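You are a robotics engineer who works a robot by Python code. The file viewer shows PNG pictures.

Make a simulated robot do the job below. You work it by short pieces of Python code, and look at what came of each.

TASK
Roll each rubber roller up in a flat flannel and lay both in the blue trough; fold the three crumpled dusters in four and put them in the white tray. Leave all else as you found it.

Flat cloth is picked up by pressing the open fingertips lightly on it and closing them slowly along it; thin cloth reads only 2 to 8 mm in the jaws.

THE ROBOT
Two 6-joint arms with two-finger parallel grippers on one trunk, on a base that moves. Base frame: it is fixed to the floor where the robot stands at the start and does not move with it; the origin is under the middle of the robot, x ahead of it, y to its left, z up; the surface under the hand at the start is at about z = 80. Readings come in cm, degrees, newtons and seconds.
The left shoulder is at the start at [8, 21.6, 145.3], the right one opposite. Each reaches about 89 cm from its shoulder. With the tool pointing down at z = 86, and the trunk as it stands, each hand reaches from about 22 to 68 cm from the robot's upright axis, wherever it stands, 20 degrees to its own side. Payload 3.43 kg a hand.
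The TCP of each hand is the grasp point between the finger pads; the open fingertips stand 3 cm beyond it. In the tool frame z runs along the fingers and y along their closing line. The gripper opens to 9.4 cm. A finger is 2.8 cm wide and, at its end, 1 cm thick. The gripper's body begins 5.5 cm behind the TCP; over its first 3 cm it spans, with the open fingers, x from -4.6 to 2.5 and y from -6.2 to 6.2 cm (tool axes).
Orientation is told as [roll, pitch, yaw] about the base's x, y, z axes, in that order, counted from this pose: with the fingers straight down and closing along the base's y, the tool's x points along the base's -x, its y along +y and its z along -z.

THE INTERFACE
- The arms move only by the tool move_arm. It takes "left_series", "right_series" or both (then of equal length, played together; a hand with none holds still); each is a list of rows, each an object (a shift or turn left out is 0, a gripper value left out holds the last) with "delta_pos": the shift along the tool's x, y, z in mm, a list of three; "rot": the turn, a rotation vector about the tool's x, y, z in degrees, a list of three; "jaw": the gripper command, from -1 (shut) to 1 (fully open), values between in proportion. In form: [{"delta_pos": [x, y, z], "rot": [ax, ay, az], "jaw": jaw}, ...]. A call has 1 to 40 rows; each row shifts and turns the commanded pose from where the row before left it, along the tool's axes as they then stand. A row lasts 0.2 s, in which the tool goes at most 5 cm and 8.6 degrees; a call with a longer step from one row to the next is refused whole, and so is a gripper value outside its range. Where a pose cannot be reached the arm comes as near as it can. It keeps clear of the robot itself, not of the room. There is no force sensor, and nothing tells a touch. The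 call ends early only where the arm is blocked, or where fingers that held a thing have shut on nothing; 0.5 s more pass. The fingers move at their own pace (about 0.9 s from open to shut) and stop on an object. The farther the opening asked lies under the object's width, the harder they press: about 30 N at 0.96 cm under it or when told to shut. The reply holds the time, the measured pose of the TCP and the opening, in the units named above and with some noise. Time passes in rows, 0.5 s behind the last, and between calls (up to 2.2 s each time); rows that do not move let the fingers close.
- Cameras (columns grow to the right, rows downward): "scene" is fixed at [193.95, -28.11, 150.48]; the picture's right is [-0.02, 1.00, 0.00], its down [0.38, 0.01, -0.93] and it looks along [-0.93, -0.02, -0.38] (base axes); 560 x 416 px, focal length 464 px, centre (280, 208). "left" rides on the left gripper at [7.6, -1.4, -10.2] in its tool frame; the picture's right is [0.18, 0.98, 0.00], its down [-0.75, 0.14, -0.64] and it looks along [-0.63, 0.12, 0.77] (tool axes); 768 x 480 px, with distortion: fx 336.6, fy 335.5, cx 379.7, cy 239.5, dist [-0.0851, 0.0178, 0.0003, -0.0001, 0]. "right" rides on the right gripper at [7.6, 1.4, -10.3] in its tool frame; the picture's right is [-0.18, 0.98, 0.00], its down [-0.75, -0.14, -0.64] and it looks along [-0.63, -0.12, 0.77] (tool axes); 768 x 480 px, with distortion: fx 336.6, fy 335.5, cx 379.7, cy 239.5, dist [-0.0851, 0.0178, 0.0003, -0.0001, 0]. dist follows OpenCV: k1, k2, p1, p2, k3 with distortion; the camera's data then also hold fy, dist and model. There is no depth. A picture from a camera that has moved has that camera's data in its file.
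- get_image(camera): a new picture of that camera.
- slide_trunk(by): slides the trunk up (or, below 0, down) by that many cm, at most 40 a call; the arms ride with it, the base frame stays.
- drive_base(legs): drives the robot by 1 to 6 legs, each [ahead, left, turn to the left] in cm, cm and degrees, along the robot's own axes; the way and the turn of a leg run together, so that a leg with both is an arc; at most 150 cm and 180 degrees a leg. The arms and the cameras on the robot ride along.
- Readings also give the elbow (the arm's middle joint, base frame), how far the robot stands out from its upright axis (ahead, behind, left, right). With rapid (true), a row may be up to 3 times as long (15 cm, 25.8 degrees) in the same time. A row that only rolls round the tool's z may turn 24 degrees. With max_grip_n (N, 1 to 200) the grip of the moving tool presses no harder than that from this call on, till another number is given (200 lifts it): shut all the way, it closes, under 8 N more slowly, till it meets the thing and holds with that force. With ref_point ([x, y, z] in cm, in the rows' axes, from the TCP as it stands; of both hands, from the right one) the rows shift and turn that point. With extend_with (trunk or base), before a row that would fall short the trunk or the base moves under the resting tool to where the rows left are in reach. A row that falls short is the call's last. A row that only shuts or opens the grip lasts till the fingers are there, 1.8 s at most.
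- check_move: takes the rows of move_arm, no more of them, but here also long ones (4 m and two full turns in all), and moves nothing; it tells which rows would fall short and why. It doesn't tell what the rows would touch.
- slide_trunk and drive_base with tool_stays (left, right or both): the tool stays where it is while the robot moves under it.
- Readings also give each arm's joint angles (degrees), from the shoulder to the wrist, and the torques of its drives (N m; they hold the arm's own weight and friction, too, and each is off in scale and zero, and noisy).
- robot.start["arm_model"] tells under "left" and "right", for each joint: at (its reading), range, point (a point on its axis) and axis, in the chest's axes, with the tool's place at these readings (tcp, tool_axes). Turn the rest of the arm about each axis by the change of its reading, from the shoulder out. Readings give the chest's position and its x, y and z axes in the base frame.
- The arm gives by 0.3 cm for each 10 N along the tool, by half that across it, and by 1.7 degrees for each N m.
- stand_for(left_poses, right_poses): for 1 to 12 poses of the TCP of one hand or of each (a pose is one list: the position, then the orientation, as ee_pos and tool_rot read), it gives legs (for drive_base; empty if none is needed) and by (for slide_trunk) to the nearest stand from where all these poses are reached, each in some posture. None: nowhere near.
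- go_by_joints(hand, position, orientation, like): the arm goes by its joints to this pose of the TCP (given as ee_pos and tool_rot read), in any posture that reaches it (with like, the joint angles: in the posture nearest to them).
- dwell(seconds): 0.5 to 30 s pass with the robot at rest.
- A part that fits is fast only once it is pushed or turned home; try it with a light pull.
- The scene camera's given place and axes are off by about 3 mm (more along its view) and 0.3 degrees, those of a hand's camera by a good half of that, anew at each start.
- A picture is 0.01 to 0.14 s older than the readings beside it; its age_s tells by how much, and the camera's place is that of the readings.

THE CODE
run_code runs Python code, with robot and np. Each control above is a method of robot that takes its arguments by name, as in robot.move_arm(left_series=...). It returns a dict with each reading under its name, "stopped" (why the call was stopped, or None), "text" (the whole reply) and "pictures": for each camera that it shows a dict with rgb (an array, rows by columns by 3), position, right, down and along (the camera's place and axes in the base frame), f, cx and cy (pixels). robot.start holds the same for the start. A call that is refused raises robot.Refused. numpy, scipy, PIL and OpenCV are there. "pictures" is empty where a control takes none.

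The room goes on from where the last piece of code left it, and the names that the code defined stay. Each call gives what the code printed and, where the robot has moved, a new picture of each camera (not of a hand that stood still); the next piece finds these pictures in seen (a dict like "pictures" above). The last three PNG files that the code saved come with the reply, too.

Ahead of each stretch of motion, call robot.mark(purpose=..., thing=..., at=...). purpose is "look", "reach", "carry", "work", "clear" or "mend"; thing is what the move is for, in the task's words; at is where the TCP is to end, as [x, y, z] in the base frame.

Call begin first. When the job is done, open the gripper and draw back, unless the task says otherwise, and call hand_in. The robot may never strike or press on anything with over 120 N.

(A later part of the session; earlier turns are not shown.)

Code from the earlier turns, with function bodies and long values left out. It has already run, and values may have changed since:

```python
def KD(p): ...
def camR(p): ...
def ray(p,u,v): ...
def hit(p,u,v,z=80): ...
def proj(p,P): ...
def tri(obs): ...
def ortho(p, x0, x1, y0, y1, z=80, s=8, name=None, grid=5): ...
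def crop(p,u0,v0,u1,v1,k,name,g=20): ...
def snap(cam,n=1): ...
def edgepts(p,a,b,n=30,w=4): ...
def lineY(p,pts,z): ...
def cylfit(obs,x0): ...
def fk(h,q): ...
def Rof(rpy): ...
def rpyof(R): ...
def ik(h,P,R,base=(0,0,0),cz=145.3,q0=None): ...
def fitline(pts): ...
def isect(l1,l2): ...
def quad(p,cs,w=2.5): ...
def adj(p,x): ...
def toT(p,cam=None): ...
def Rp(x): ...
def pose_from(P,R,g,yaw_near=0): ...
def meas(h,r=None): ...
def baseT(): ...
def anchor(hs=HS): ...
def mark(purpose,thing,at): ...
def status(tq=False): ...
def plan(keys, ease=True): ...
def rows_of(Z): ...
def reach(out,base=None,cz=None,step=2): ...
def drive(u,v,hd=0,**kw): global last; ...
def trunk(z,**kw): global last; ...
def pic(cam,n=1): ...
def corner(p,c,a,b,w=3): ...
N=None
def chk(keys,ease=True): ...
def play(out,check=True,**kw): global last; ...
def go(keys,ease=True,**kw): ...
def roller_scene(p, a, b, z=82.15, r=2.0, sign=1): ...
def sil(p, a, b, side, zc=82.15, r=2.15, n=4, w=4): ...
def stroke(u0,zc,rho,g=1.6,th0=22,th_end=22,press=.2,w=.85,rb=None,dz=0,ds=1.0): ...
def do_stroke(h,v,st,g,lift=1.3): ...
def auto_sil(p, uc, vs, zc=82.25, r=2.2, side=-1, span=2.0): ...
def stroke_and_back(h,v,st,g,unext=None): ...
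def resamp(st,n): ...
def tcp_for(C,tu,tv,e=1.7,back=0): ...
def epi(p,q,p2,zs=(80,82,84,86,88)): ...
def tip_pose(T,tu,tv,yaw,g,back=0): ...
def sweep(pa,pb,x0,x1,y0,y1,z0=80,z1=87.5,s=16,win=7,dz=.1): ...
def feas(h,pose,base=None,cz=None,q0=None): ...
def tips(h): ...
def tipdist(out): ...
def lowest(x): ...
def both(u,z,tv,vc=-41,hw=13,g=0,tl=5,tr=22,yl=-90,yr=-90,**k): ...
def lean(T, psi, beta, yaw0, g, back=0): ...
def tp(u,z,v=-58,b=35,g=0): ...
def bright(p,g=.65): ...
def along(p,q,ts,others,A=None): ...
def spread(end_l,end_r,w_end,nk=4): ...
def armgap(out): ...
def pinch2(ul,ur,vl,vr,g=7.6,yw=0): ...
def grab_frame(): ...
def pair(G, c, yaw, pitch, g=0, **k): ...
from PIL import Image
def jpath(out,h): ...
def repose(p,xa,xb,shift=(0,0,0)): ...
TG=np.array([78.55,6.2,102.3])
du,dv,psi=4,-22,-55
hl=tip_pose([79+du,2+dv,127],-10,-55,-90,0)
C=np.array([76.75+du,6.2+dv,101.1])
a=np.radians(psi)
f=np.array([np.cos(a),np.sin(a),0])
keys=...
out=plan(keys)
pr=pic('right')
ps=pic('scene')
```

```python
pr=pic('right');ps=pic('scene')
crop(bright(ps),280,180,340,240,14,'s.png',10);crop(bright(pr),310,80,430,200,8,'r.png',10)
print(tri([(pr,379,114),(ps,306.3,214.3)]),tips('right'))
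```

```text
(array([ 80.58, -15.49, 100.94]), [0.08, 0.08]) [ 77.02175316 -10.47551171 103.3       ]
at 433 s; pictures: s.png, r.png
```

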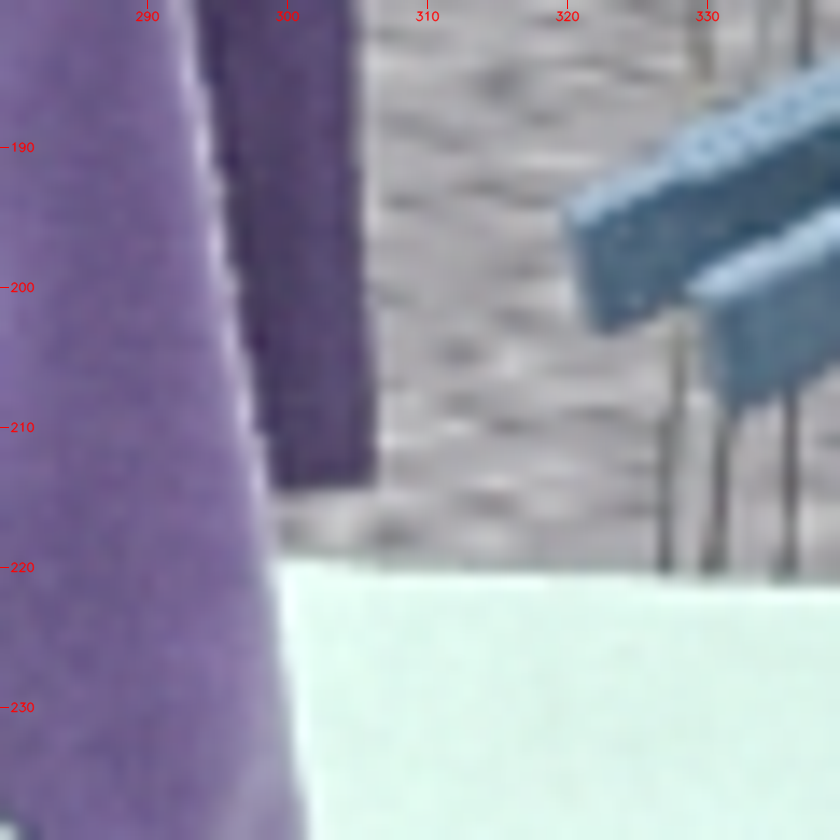

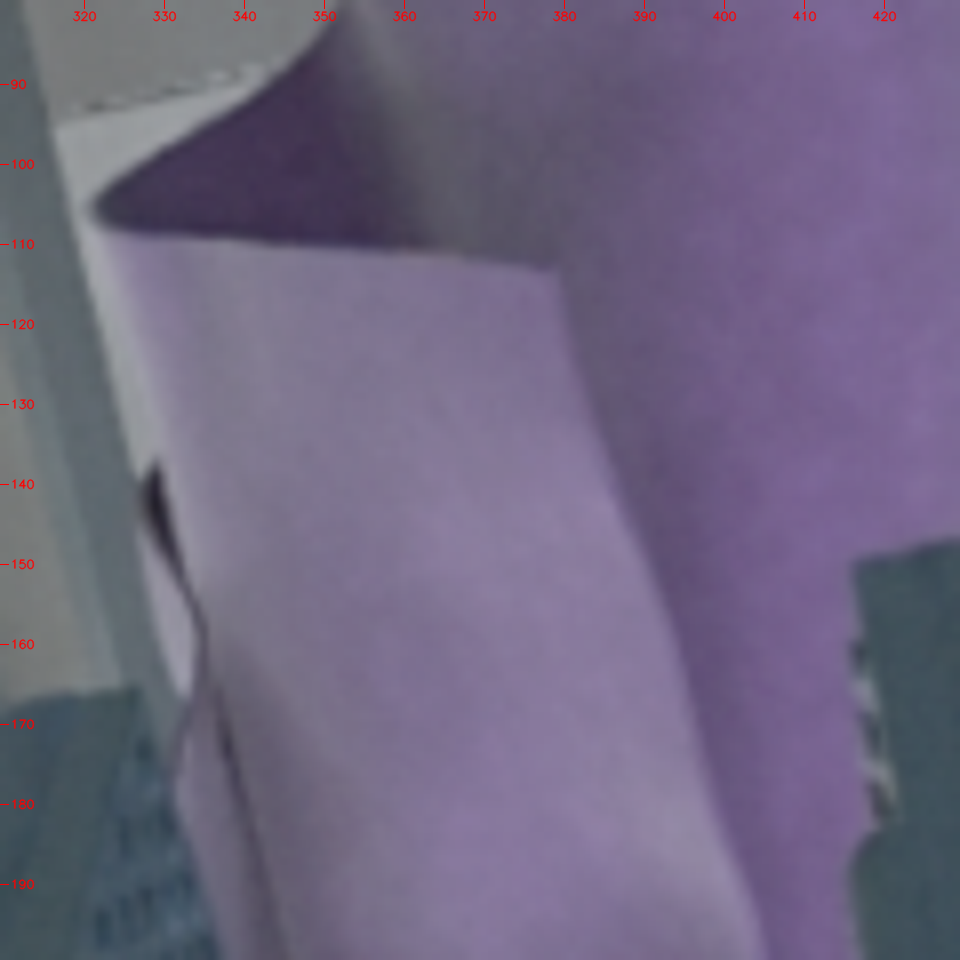

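```python
C=np.array([80.6,-15.5,100.95]);psi=-61;a=np.radians(psi);f=np.array([np.cos(a),np.sin(a),0]);n=np.array([f[1],-f[0],0])
TG=C+1.9*f+.25*n+[0,0,1.15]
keys=[dict(r=lean(TG-3.5*f+[0,0,.5],psi+1,79,0,3.6),v=2),dict(r=lean(TG,psi,81,0,3.4),v=1.2)]
print(TG,armgap(plan(keys)));go(keys);status()
pr=pic('right');ps=pic('scene');crop(bright(ps),280,180,340,240,14,'s.png',10);crop(bright(pr),260,80,500,300,4,'r.png',20)
```

```text
[ 81.30248335 -17.28297985 102.1       ] [8.4, 7.4, 6.7, 6.6]
l meas [80.67, -19.63, 128.56, -10.01, -54.73, -90.05, 0.3] err [0.11, -0.07, -0.12, -0.01, 0.27, -0.05]
r meas [79.86, -14.75, 102.61, -70.84, -39.08, -60.94, 3.35] err [-0.01, -0.06, 0.04, 0.01, 0.19, 0.06]
t 434.3 base [16.3  4.5  0. ] cz 145.3 stopped None
at 435 s; pictures: scene, right, s.png, r.png
```

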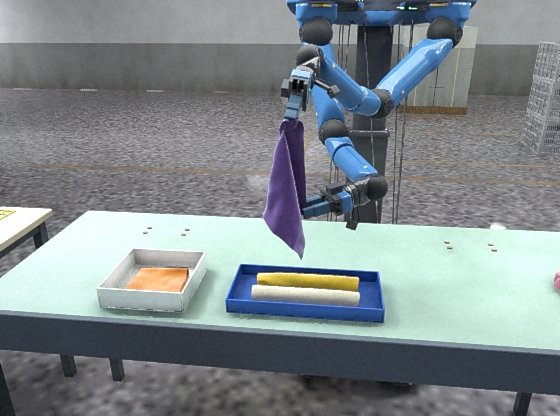

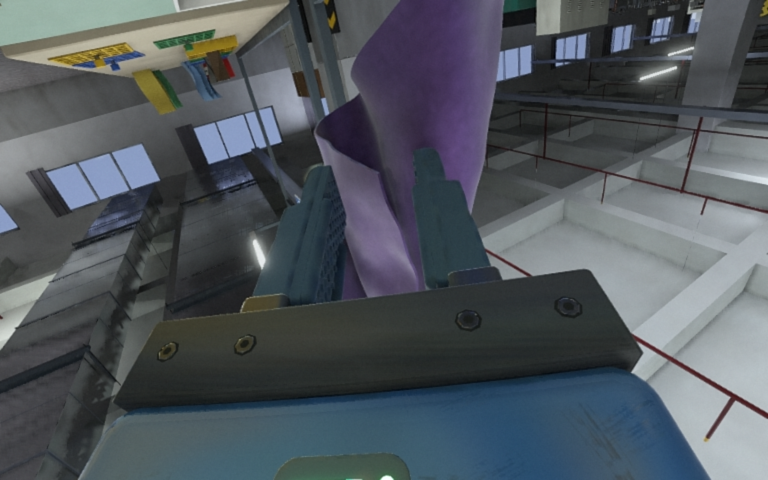

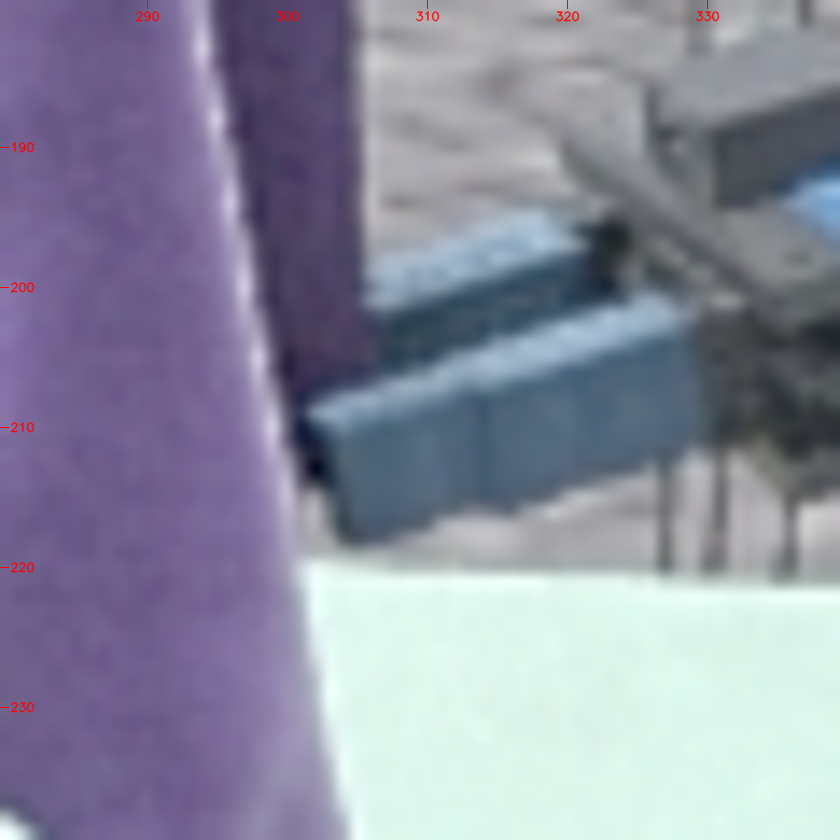

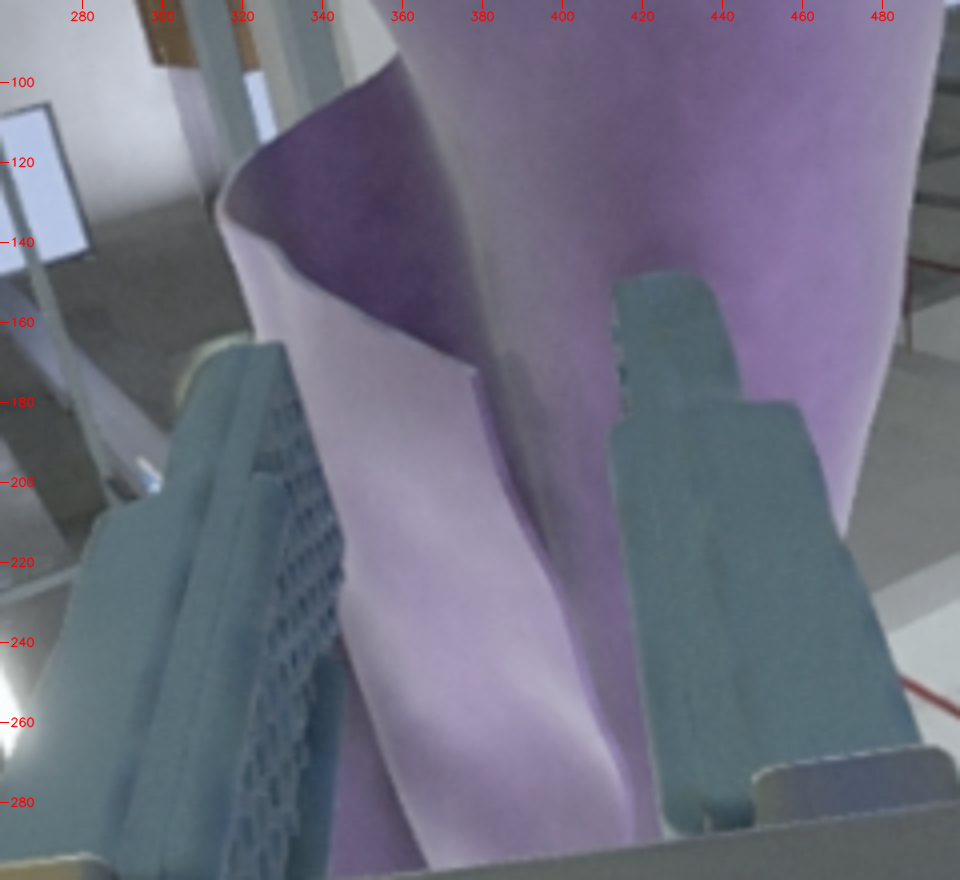

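```python
go([dict(r=lean(TG+.35*f,psi,81,0,0),n=2),dict(r=[N]*6+[0],n=1)],ease=False);status()
keys=[dict(l=tip_pose([80,-10,127],-10,-55,-90,0),r=lean([79,-18,105],-45,72,8,0),v=3),
      dict(l=tip_pose([74,6,124],-20,-50,-90,0),r=tip_pose([74,-13,113],-8,-58,20,0),v=3),
      dict(l=tip_pose([69,16,113],-45,-38,-90,0),r=tip_pose([70,-4,123],8,-55,70,0),v=3),
      dict(l=tip_pose([67,13,103.5],-68,-22,-90,0),r=tip_pose([68,3,126],12,-55,90,0),v=2.5)]
out=plan(keys);print(tipdist(out).round(1),armgap(out));jpath(out,'right');print(chk(keys)['text'])
pr=pic('right');crop(bright(pr),260,80,500,300,4,'r.png',20)
```

```text
l meas [80.66, -19.62, 128.57, -10.01, -54.73, -90.05, 0.3] err [0.1, -0.06, -0.11, -0.01, 0.27, -0.05]
r meas [80.02, -15.0, 102.65, -70.77, -39.2, -60.82, 0.19] err [-0.02, 0.0, 0.08, 0.08, 0.07, 0.18]
t 435.2 base [16.3  4.5  0. ] cz 145.3 stopped None
[25.1 24.4 23.8 23.5 23.4 23.4 23.3 23.1 22.9 22.6 22.4 22.1 22.  21.8
 21.6 21.6 21.8 22.1 22.4 22.4 22.2 22.3 23.  23.9 24.6] [6.6, 9.7, 8.2, 8.0, 7.3, 9.0, 10.4, 12.0, 14.9, 17.6, 18.8, 20.3, 21.4]
[-23.  26.   0.  55. -82. -83.  98.] 0.0
[-23.  22.   0.  64. -80. -80.  91.] 0.0
[-22.  17.   0.  74. -76. -77.  82.] 0.0
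[-22.  13.   0.  83. -72. -73.  73.] 0.0
[-21.  10.   0.  91. -67. -71.  64.] 0.0
[-20.   7.   0.  97. -61. -69.  54.] 0.0
[-19.   5.   0. 103. -55. -68.  44.] 0.0
[-18.   3.   0. 109. -48. -68.  35.] 0.0
[-17.   2.   0. 114. -41. -67.  25.] 0.0
[-15.   0.   0. 118. -34. -67.  15.] 0.0
[-14.  -0.   0. 122. -28. -68.   6.] 0.0
[-13.  -1.   0. 125. -22. -69.  -3.] 0.0
[-13.  -1.   0. 128. -18. -71. -11.] 0.0
[-13.  -0.   0. 131. -15. -74. -18.] 0.0
[-13.   1.   0. 133. -13. -78. -26.] 0.0
[-14.   2.   0. 136. -12. -82. -33.] 0.0
[-16.   4.   0. 138. -10. -86. -40.] 0.0
[-17.   6.   0. 139. -10. -90. -46.] 0.0
[-19.   8.   0. 140. -10. -94. -51.] 0.0
[-21.  10.   0. 141. -11. -96. -56.] 0.0
[-23.  11.   0. 142. -12. -98. -59.] 0.0
[-26.  12.   0. 142. -13. -99. -63.] 0.0
[ -29.   14.    0.  142.  -15. -100.  -66.] 0.0
[ -31.   15.    0.  141.  -16. -101.  -68.] 0.0
[ -33.   16.    0.  141.  -17. -102.  -70.] 0.0
every row is in reach
at 436 s; pictures: scene, right, r.png
```

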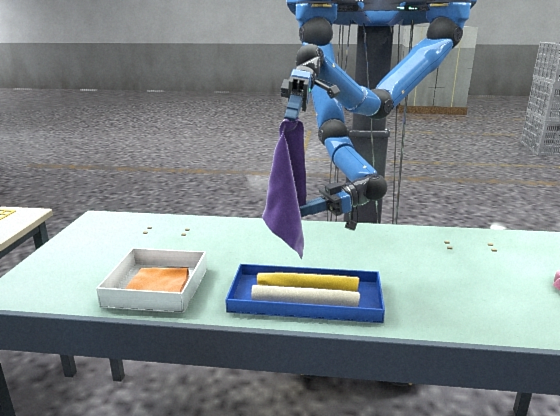

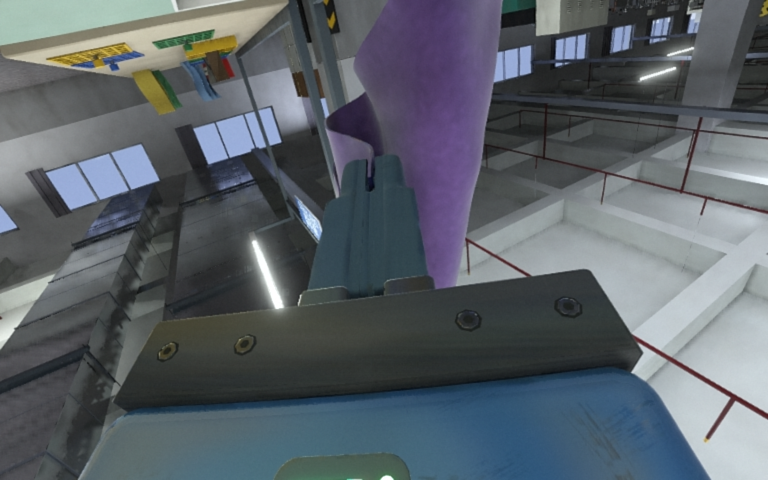

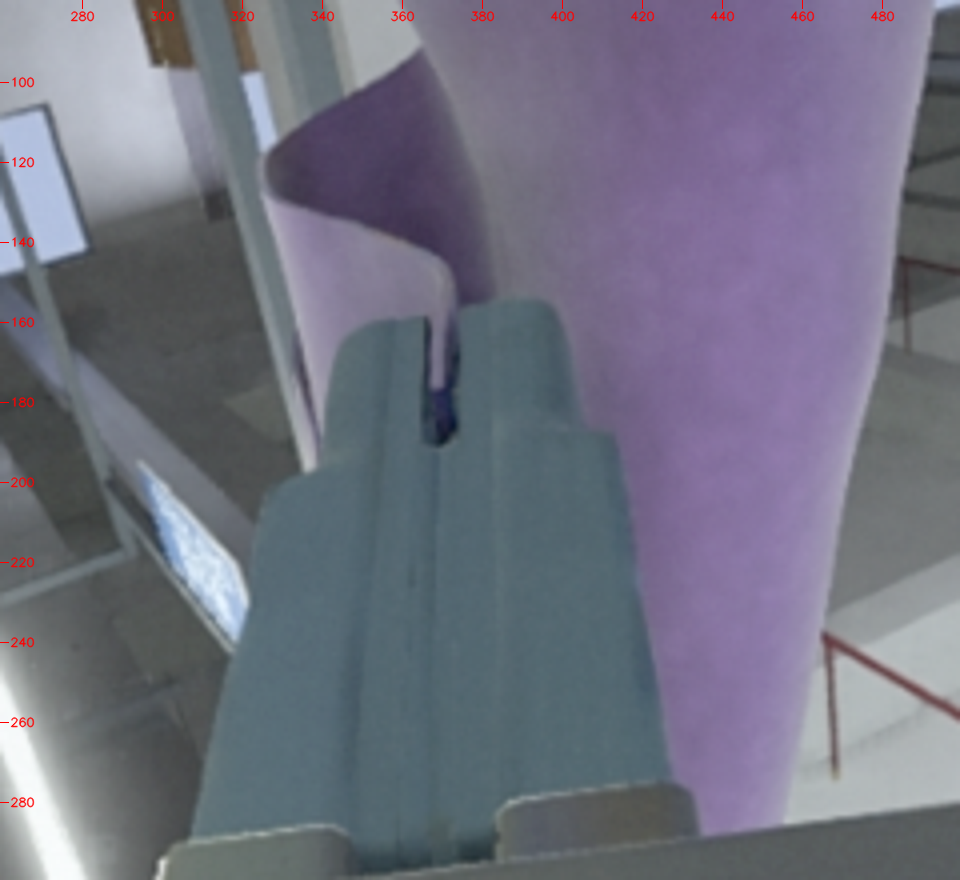

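```python
keys=[dict(l=tip_pose([80,-10,127],-10,-55,-90,0),r=lean([79,-18,105],-45,72,8,0),v=3),
      dict(l=tip_pose([75,5,123],-10,-52,-90,0),r=tip_pose([75,-15,112],-8,-58,20,0),v=3),
      dict(l=tip_pose([71,15,117],-15,-48,-90,0),r=tip_pose([71,-9.5,117],8,-52,75,0),v=3)]
out=plan(keys);print(tipdist(out).round(1),armgap(out))
mark('work','purple duster (spread)',[69,3,119])
go(keys);last=robot.dwell(seconds=1);status()
pr=pic('right');ps=pic('scene');pl=pic('left');crop(bright(ps),310,110,450,280,6,'s.png',10);crop(bright(pl),240,40,480,260,4,'l.png',20)
```

```text
[25.1 24.4 23.8 23.5 23.4 23.3 23.2 22.9 22.7 22.6 22.5 22.6 22.8 23.1
 23.3 23.5 23.6 23.8 24.  24.3 24.5] [6.6, 9.6, 8.2, 8.0, 6.9, 8.3, 9.9, 11.5, 13.5, 15.5, 16.9]
l meas [68.83, 15.14, 119.06, -16.21, -47.95, -90.04, 0.3] err [0.03, -0.55, 0.14, -1.21, 0.05, -0.04]
r meas [68.59, -9.25, 118.88, 9.15, -51.99, 76.11, 0.19] err [-0.06, 0.61, 0.06, 1.15, 0.01, 1.11]
t 442.0 base [16.3  4.6  0. ] cz 145.3 stopped None
at 443 s; pictures: scene, right, left, s.png, l.png
```

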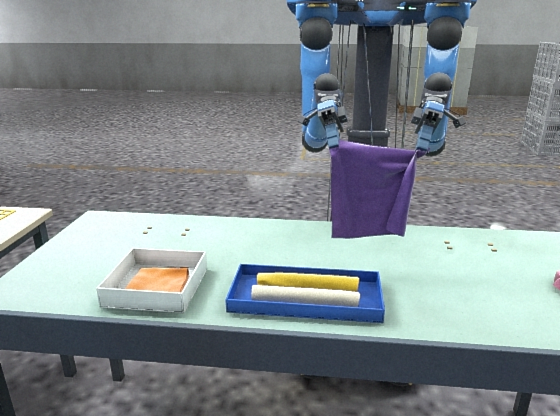

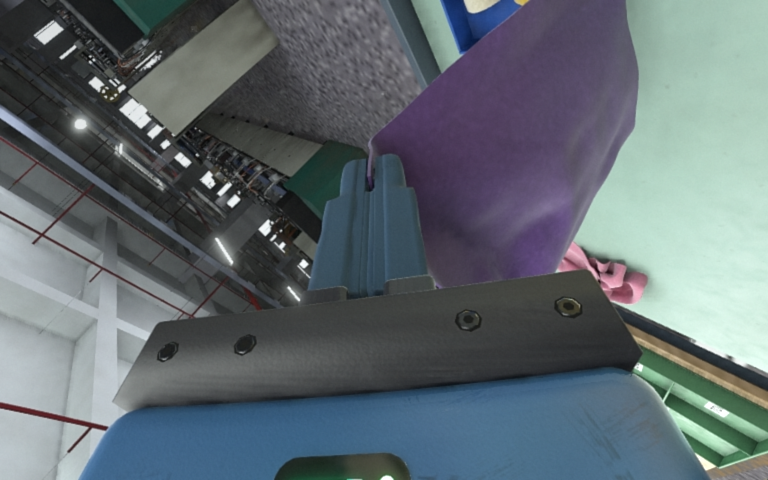

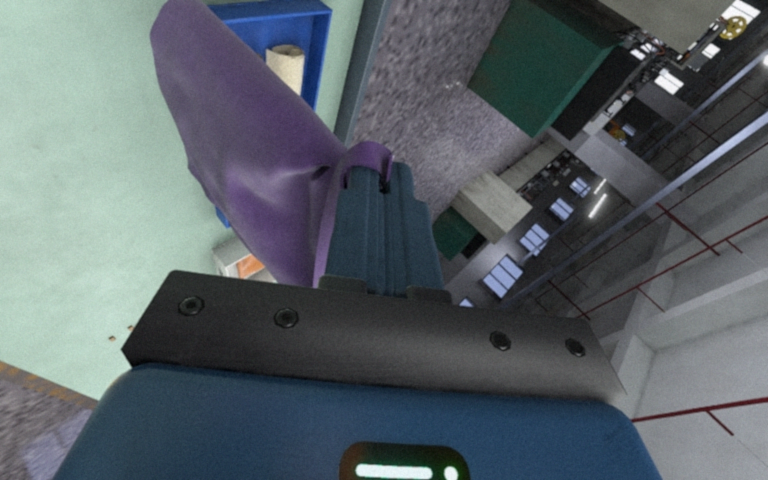

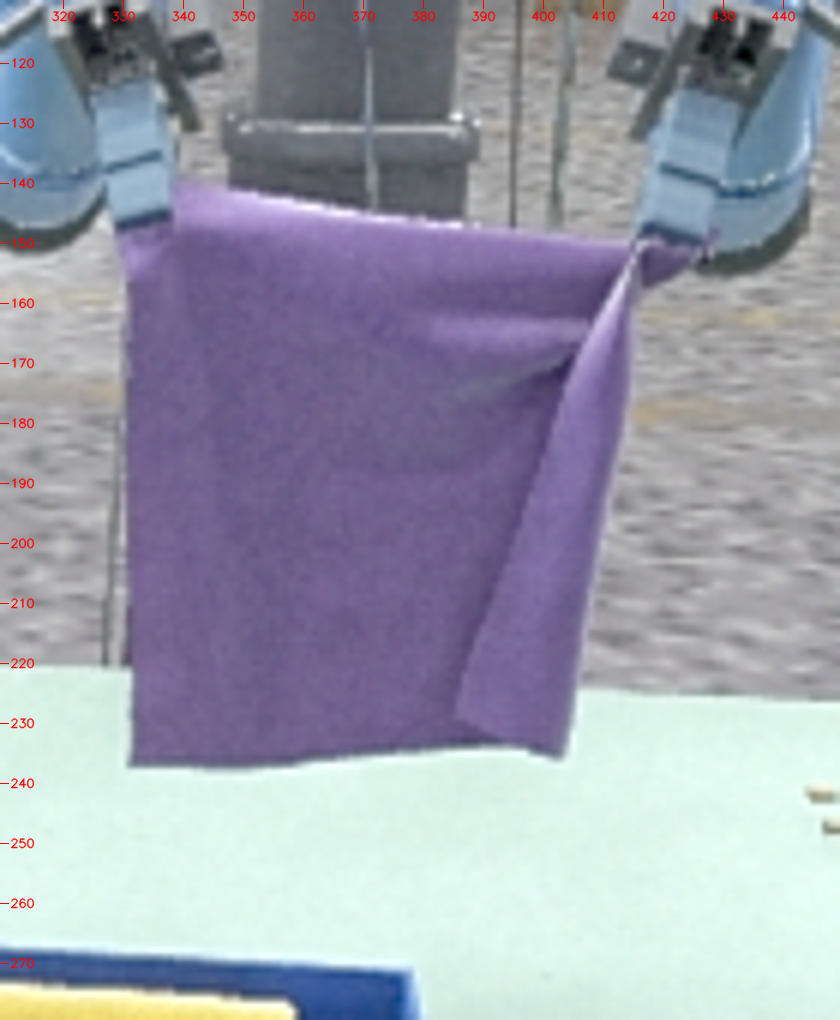

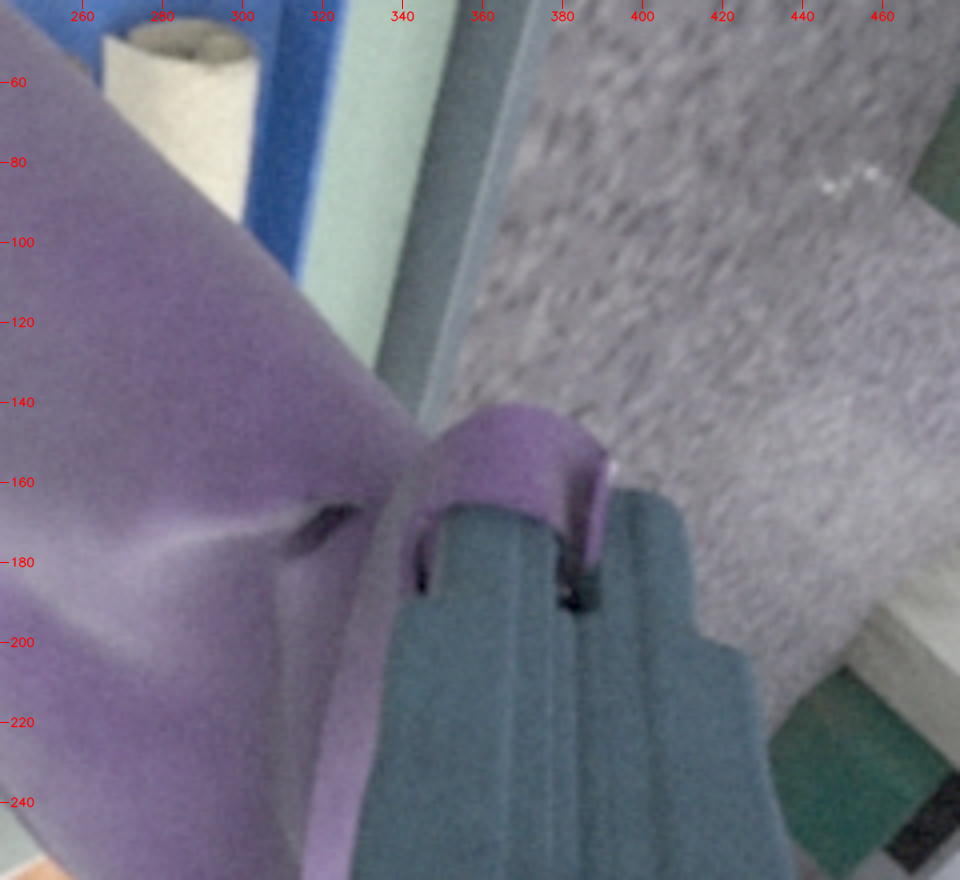

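```python
keys=[dict(l=tip_pose([71,14,117],-15,-48,-70,0),r=tip_pose([71,-9,117],8,-52,80,0),v=2),
      dict(l=tip_pose([70,14.5,116],-12,-46,10,0),r=tip_pose([70,-9,116],6,-48,88,0),v=3),
      dict(l=tip_pose([69,15.5,115],-8,-44,90,0),r=tip_pose([69,-9,115],4,-44,90,0),v=3)]
out=plan(keys);print(len(out['left']),tipdist(out).round(1),armgap(out))
go(keys);last=robot.dwell(seconds=.5);status(True)
pr=pic('right');ps=pic('scene');pl=pic('left');crop(bright(ps),310,110,450,280,6,'s.png',10);crop(bright(pl),240,40,480,260,4,'l.png',20)
```

```text
26 [24.5 24.  23.3 23.  23.  23.  23.  23.1 23.1 23.2 23.3 23.4 23.4 23.5
 23.6 23.7 23.7 23.8 23.9 24.  24.1 24.2 24.3 24.4 24.5 24.5] [17.0, 15.1, 14.4, 14.3, 14.7, 15.3, 15.3, 15.3, 14.8, 13.3, 12.3, 11.9, 11.8, 11.8]
l meas [67.0, 15.84, 117.19, -8.02, -43.82, 89.78, 0.3] err [0.07, -0.04, 0.06, -0.02, 0.18, -0.22] tq [-0.48, 4.91, 0.38, 9.23, -0.01, 1.26, 0.13]
r meas [66.84, -9.22, 117.21, 4.09, -44.03, 90.0, 0.19] err [-0.08, -0.03, 0.06, 0.09, -0.03, 0.0] tq [-0.33, 8.23, 0.38, 6.65, -0.11, 0.81, -0.19]
t 449.3 base [16.3  4.6  0. ] cz 145.3 stopped None
at 450 s; pictures: scene, right, left, s.png, l.png
```

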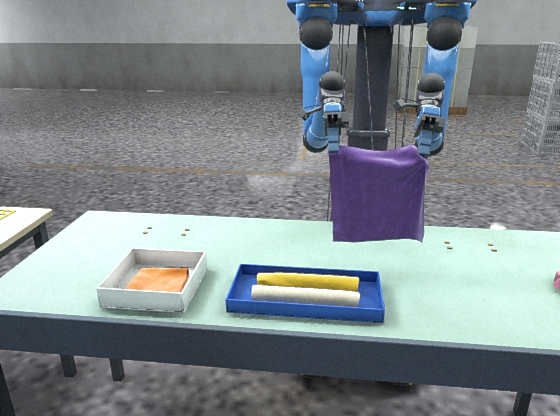

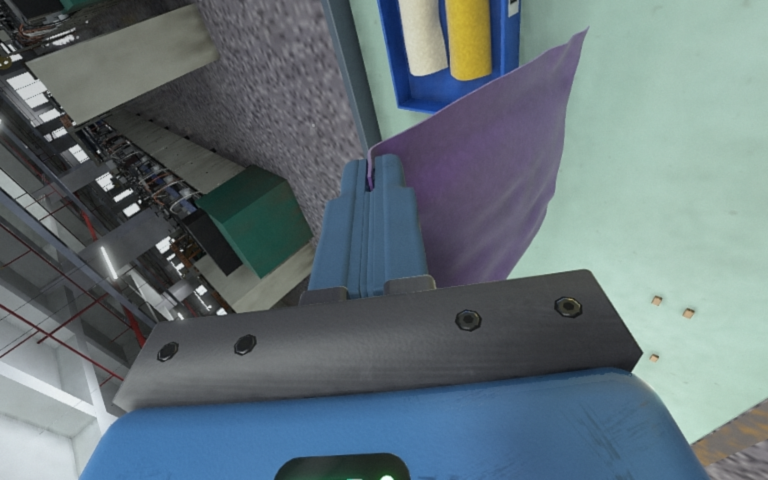

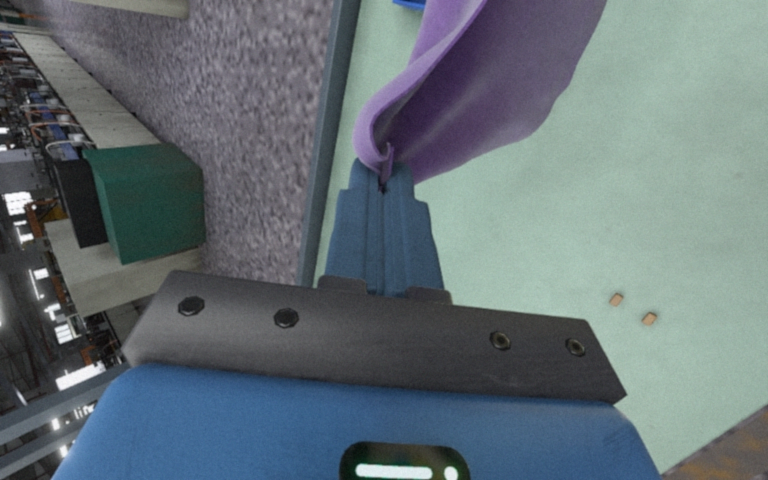

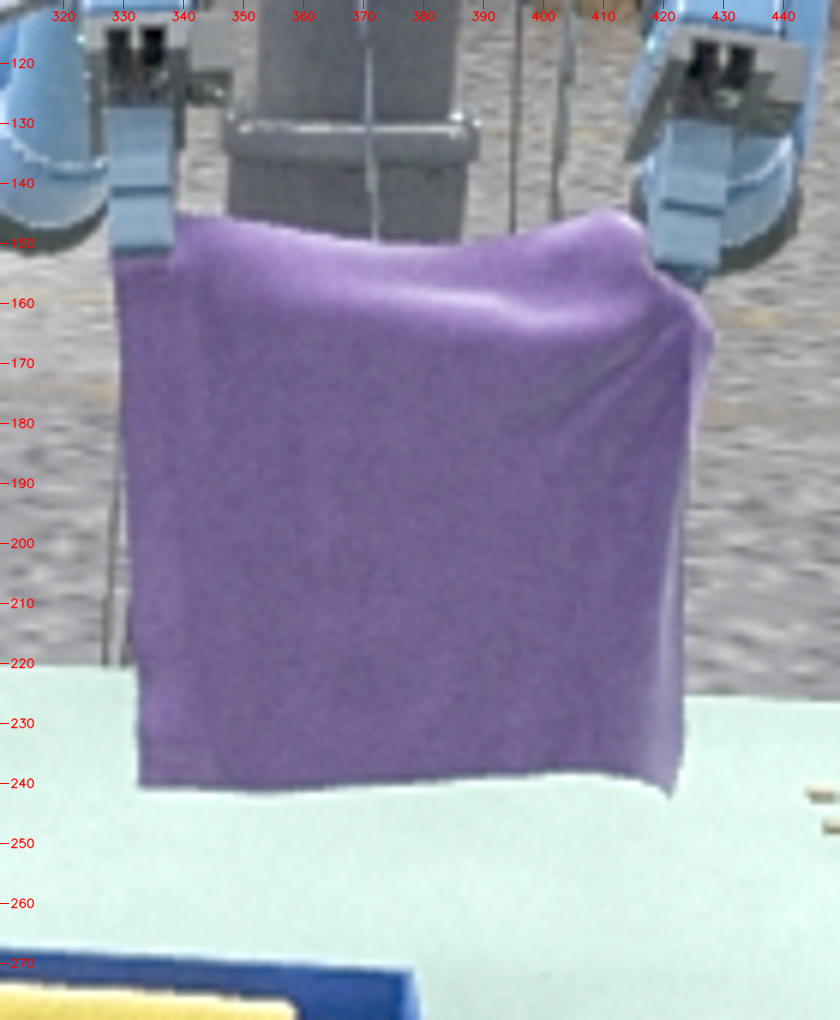

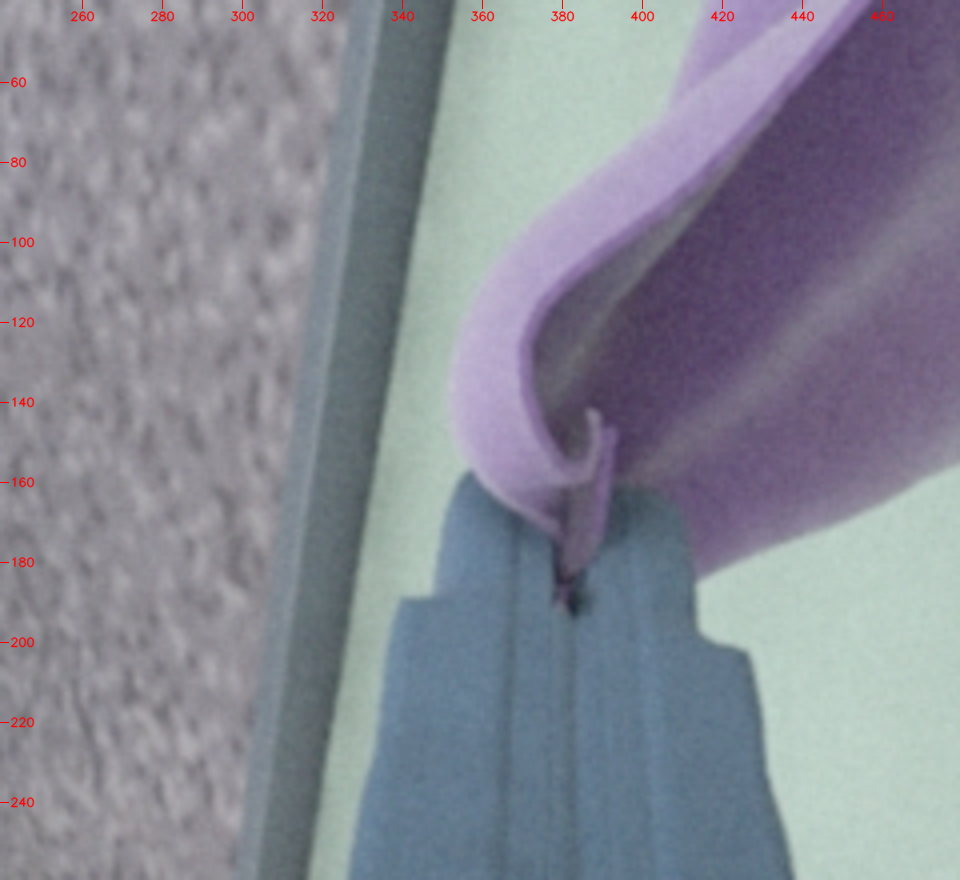

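```python
VC=4.0;HW=12.9
B=lambda u,z,tv,hw=HW,**k:both(u,z,tv,vc=VC,hw=hw,tl=-12,tr=2,yl=90,yr=90,**k)
keys=[B(62,112,-40,v=2),B(57.8,109.3,-36,v=1.5)]
out=plan(keys);print(len(out['left']),tipdist(out).round(1),armgap(out))
mark('work','purple duster (first fold)',[56,VC,111.5])
go(keys);last=robot.dwell(seconds=.8);status(True)
pr=pic('right');ps=pic('scene');pl=pic('left');crop(bright(ps),310,120,450,270,7,'s.png',10);Image.fromarray(bright(pl)['rgb']).save('l.png');Image.fromarray(bright(pr)['rgb']).save('r.png')
```

```text
9 [24.5 24.8 25.2 25.6 25.8 25.8 25.8 25.8 25.8] [11.8, 13.0, 13.8, 13.8, 13.7]
l meas [56.14, 17.47, 111.68, -11.87, -35.75, 90.17, 0.3] err [0.09, -0.01, 0.01, 0.13, 0.25, 0.17] tq [-0.85, 1.99, 0.18, 9.38, 0.1, 1.14, 0.14]
r meas [56.0, -9.07, 111.78, 1.96, -36.29, 89.88, 0.19] err [-0.04, -0.08, 0.05, -0.04, -0.29, -0.12] tq [-0.35, 2.66, 0.26, 7.01, -0.19, 0.66, -0.17]
t 453.0 base [16.2  4.6  0. ] cz 145.3 stopped None
at 454 s; pictures: scene, right, left, s.png, l.png, r.png
```

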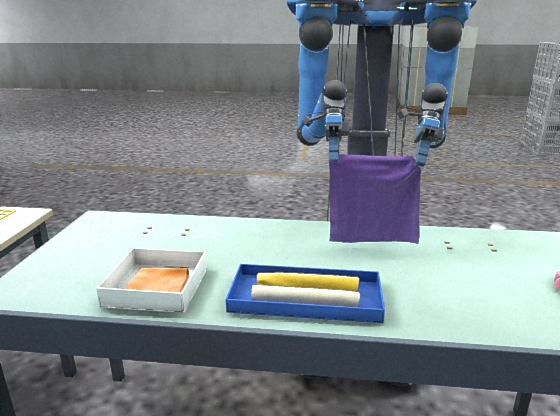

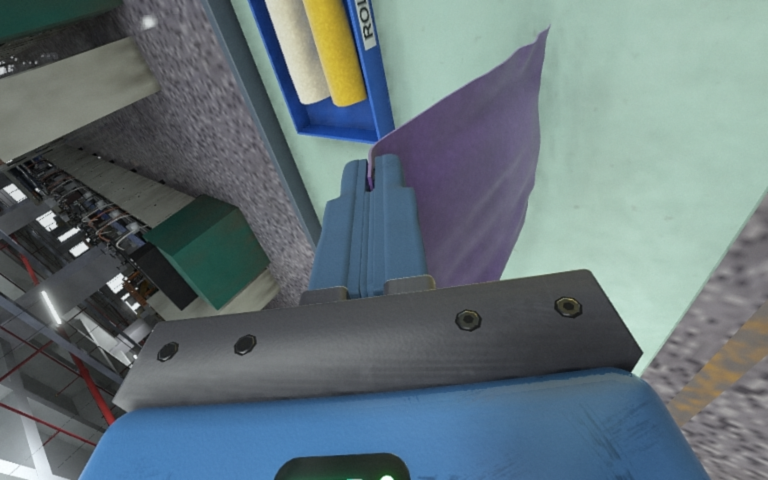

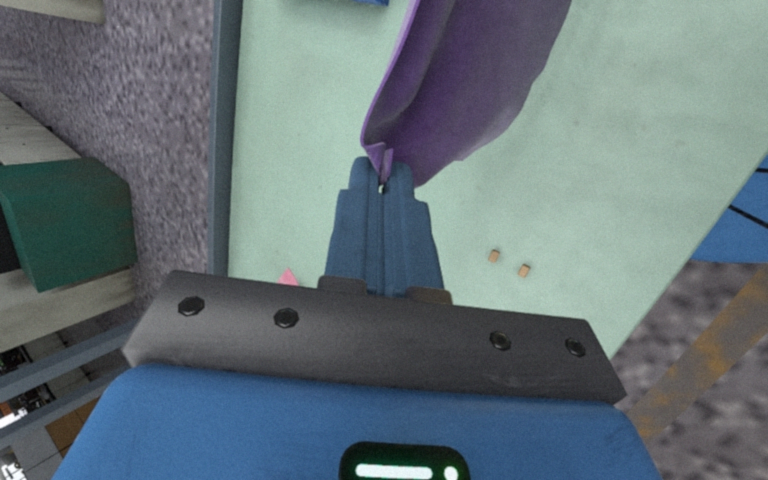

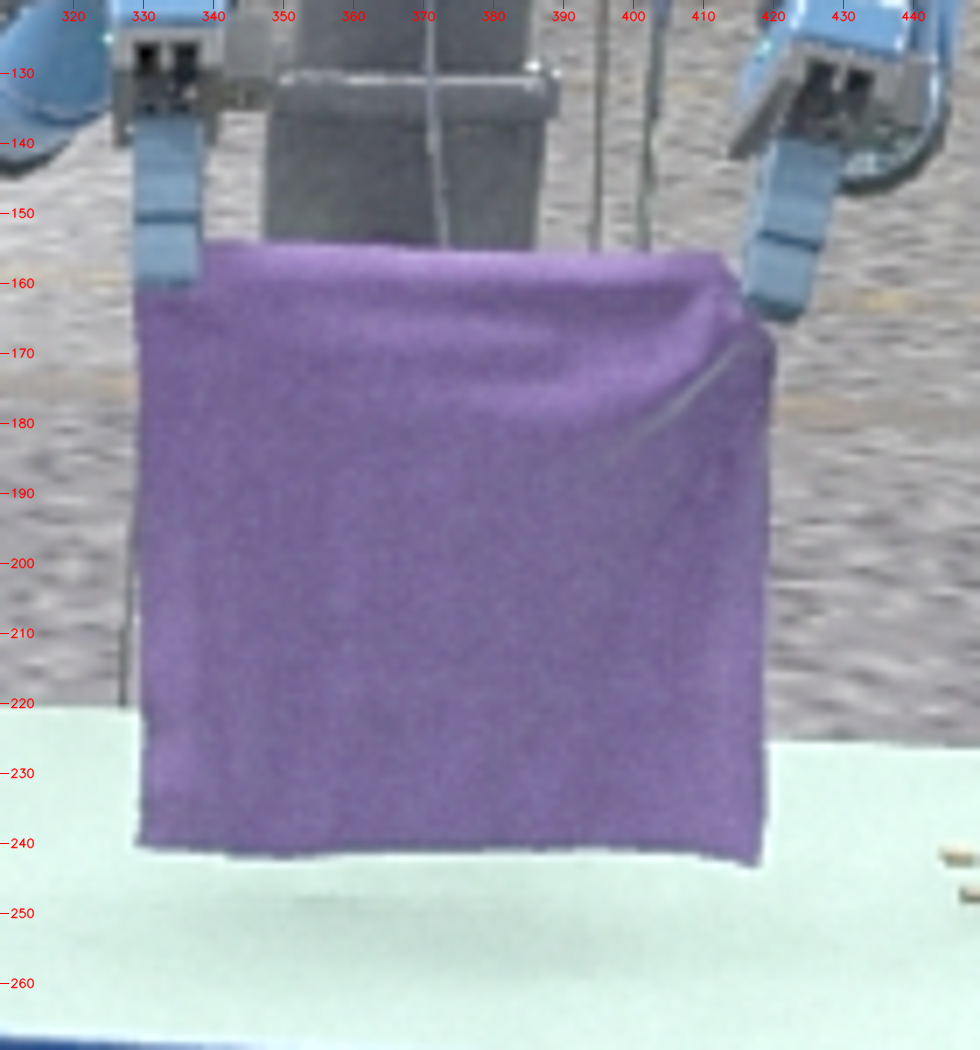

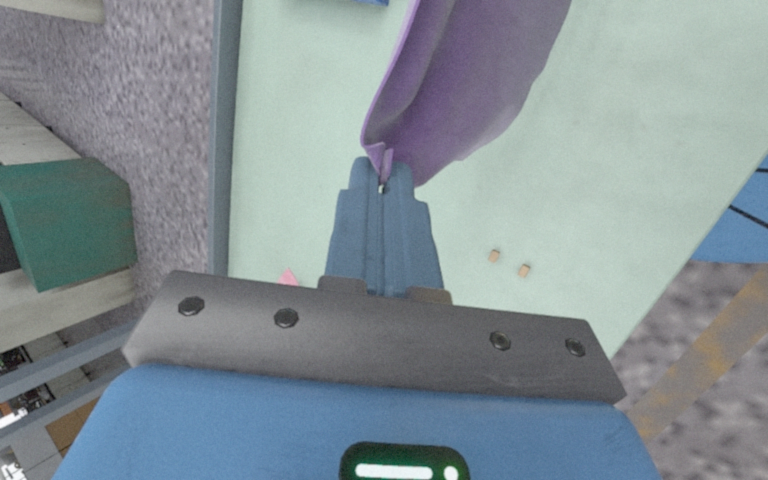

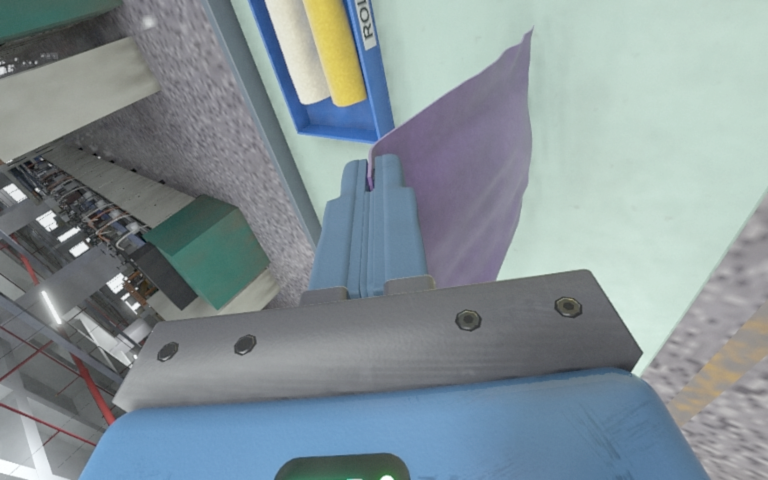

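```python
def hit_u(p,px,py,u):
    d=ray(p,px,py);return (p['position']+d*(u-p['position'][0])/d[0]).round(1)
print(hit_u(ps,329.3,240.5,58.7),hit_u(ps,375,241.5,58.7),hit_u(ps,418,243.5,59.5),tri([(ps,329.3,240.5),(pr,532,27)]))
keys=[B(59.3,106.6,-35,v=1.5),B(64,103.6,-33,v=1.6),B(74.5,96.8,-30,v=1.7)]
go(keys);status(True)
pr=pic('right');ps=pic('scene');pl=pic('left');crop(bright(ps),310,150,450,280,7,'s.png',10)
ortho(pl,50,80,-16,24,80.2,22,'l.png',2);ortho(pr,50,80,-16,24,80.2,22,'r.png',2)
```

```text
[58.7 -9.1 82.5] [58.7  5.7 82.9] [59.5 19.1 83.4] (array([59.25, -9.29, 82.69]), [0.2, 0.2])
l meas [73.03, 17.58, 99.35, -11.84, -30.13, 90.22, 0.3] err [0.01, 0.08, 0.01, 0.16, -0.13, 0.22] tq [-0.57, 6.23, 0.24, 10.89, 0.12, 1.01, 0.14]
r meas [73.0, -9.09, 99.48, 2.0, -30.08, 90.22, 0.19] err [0.0, -0.09, 0.08, -0.0, -0.08, 0.22] tq [-0.48, 10.18, 0.27, 8.32, -0.17, 0.55, -0.14]
t 457.3 base [16.3  4.6  0. ] cz 145.3 stopped None
at 458 s; pictures: scene, right, left, s.png, l.png, r.png
```

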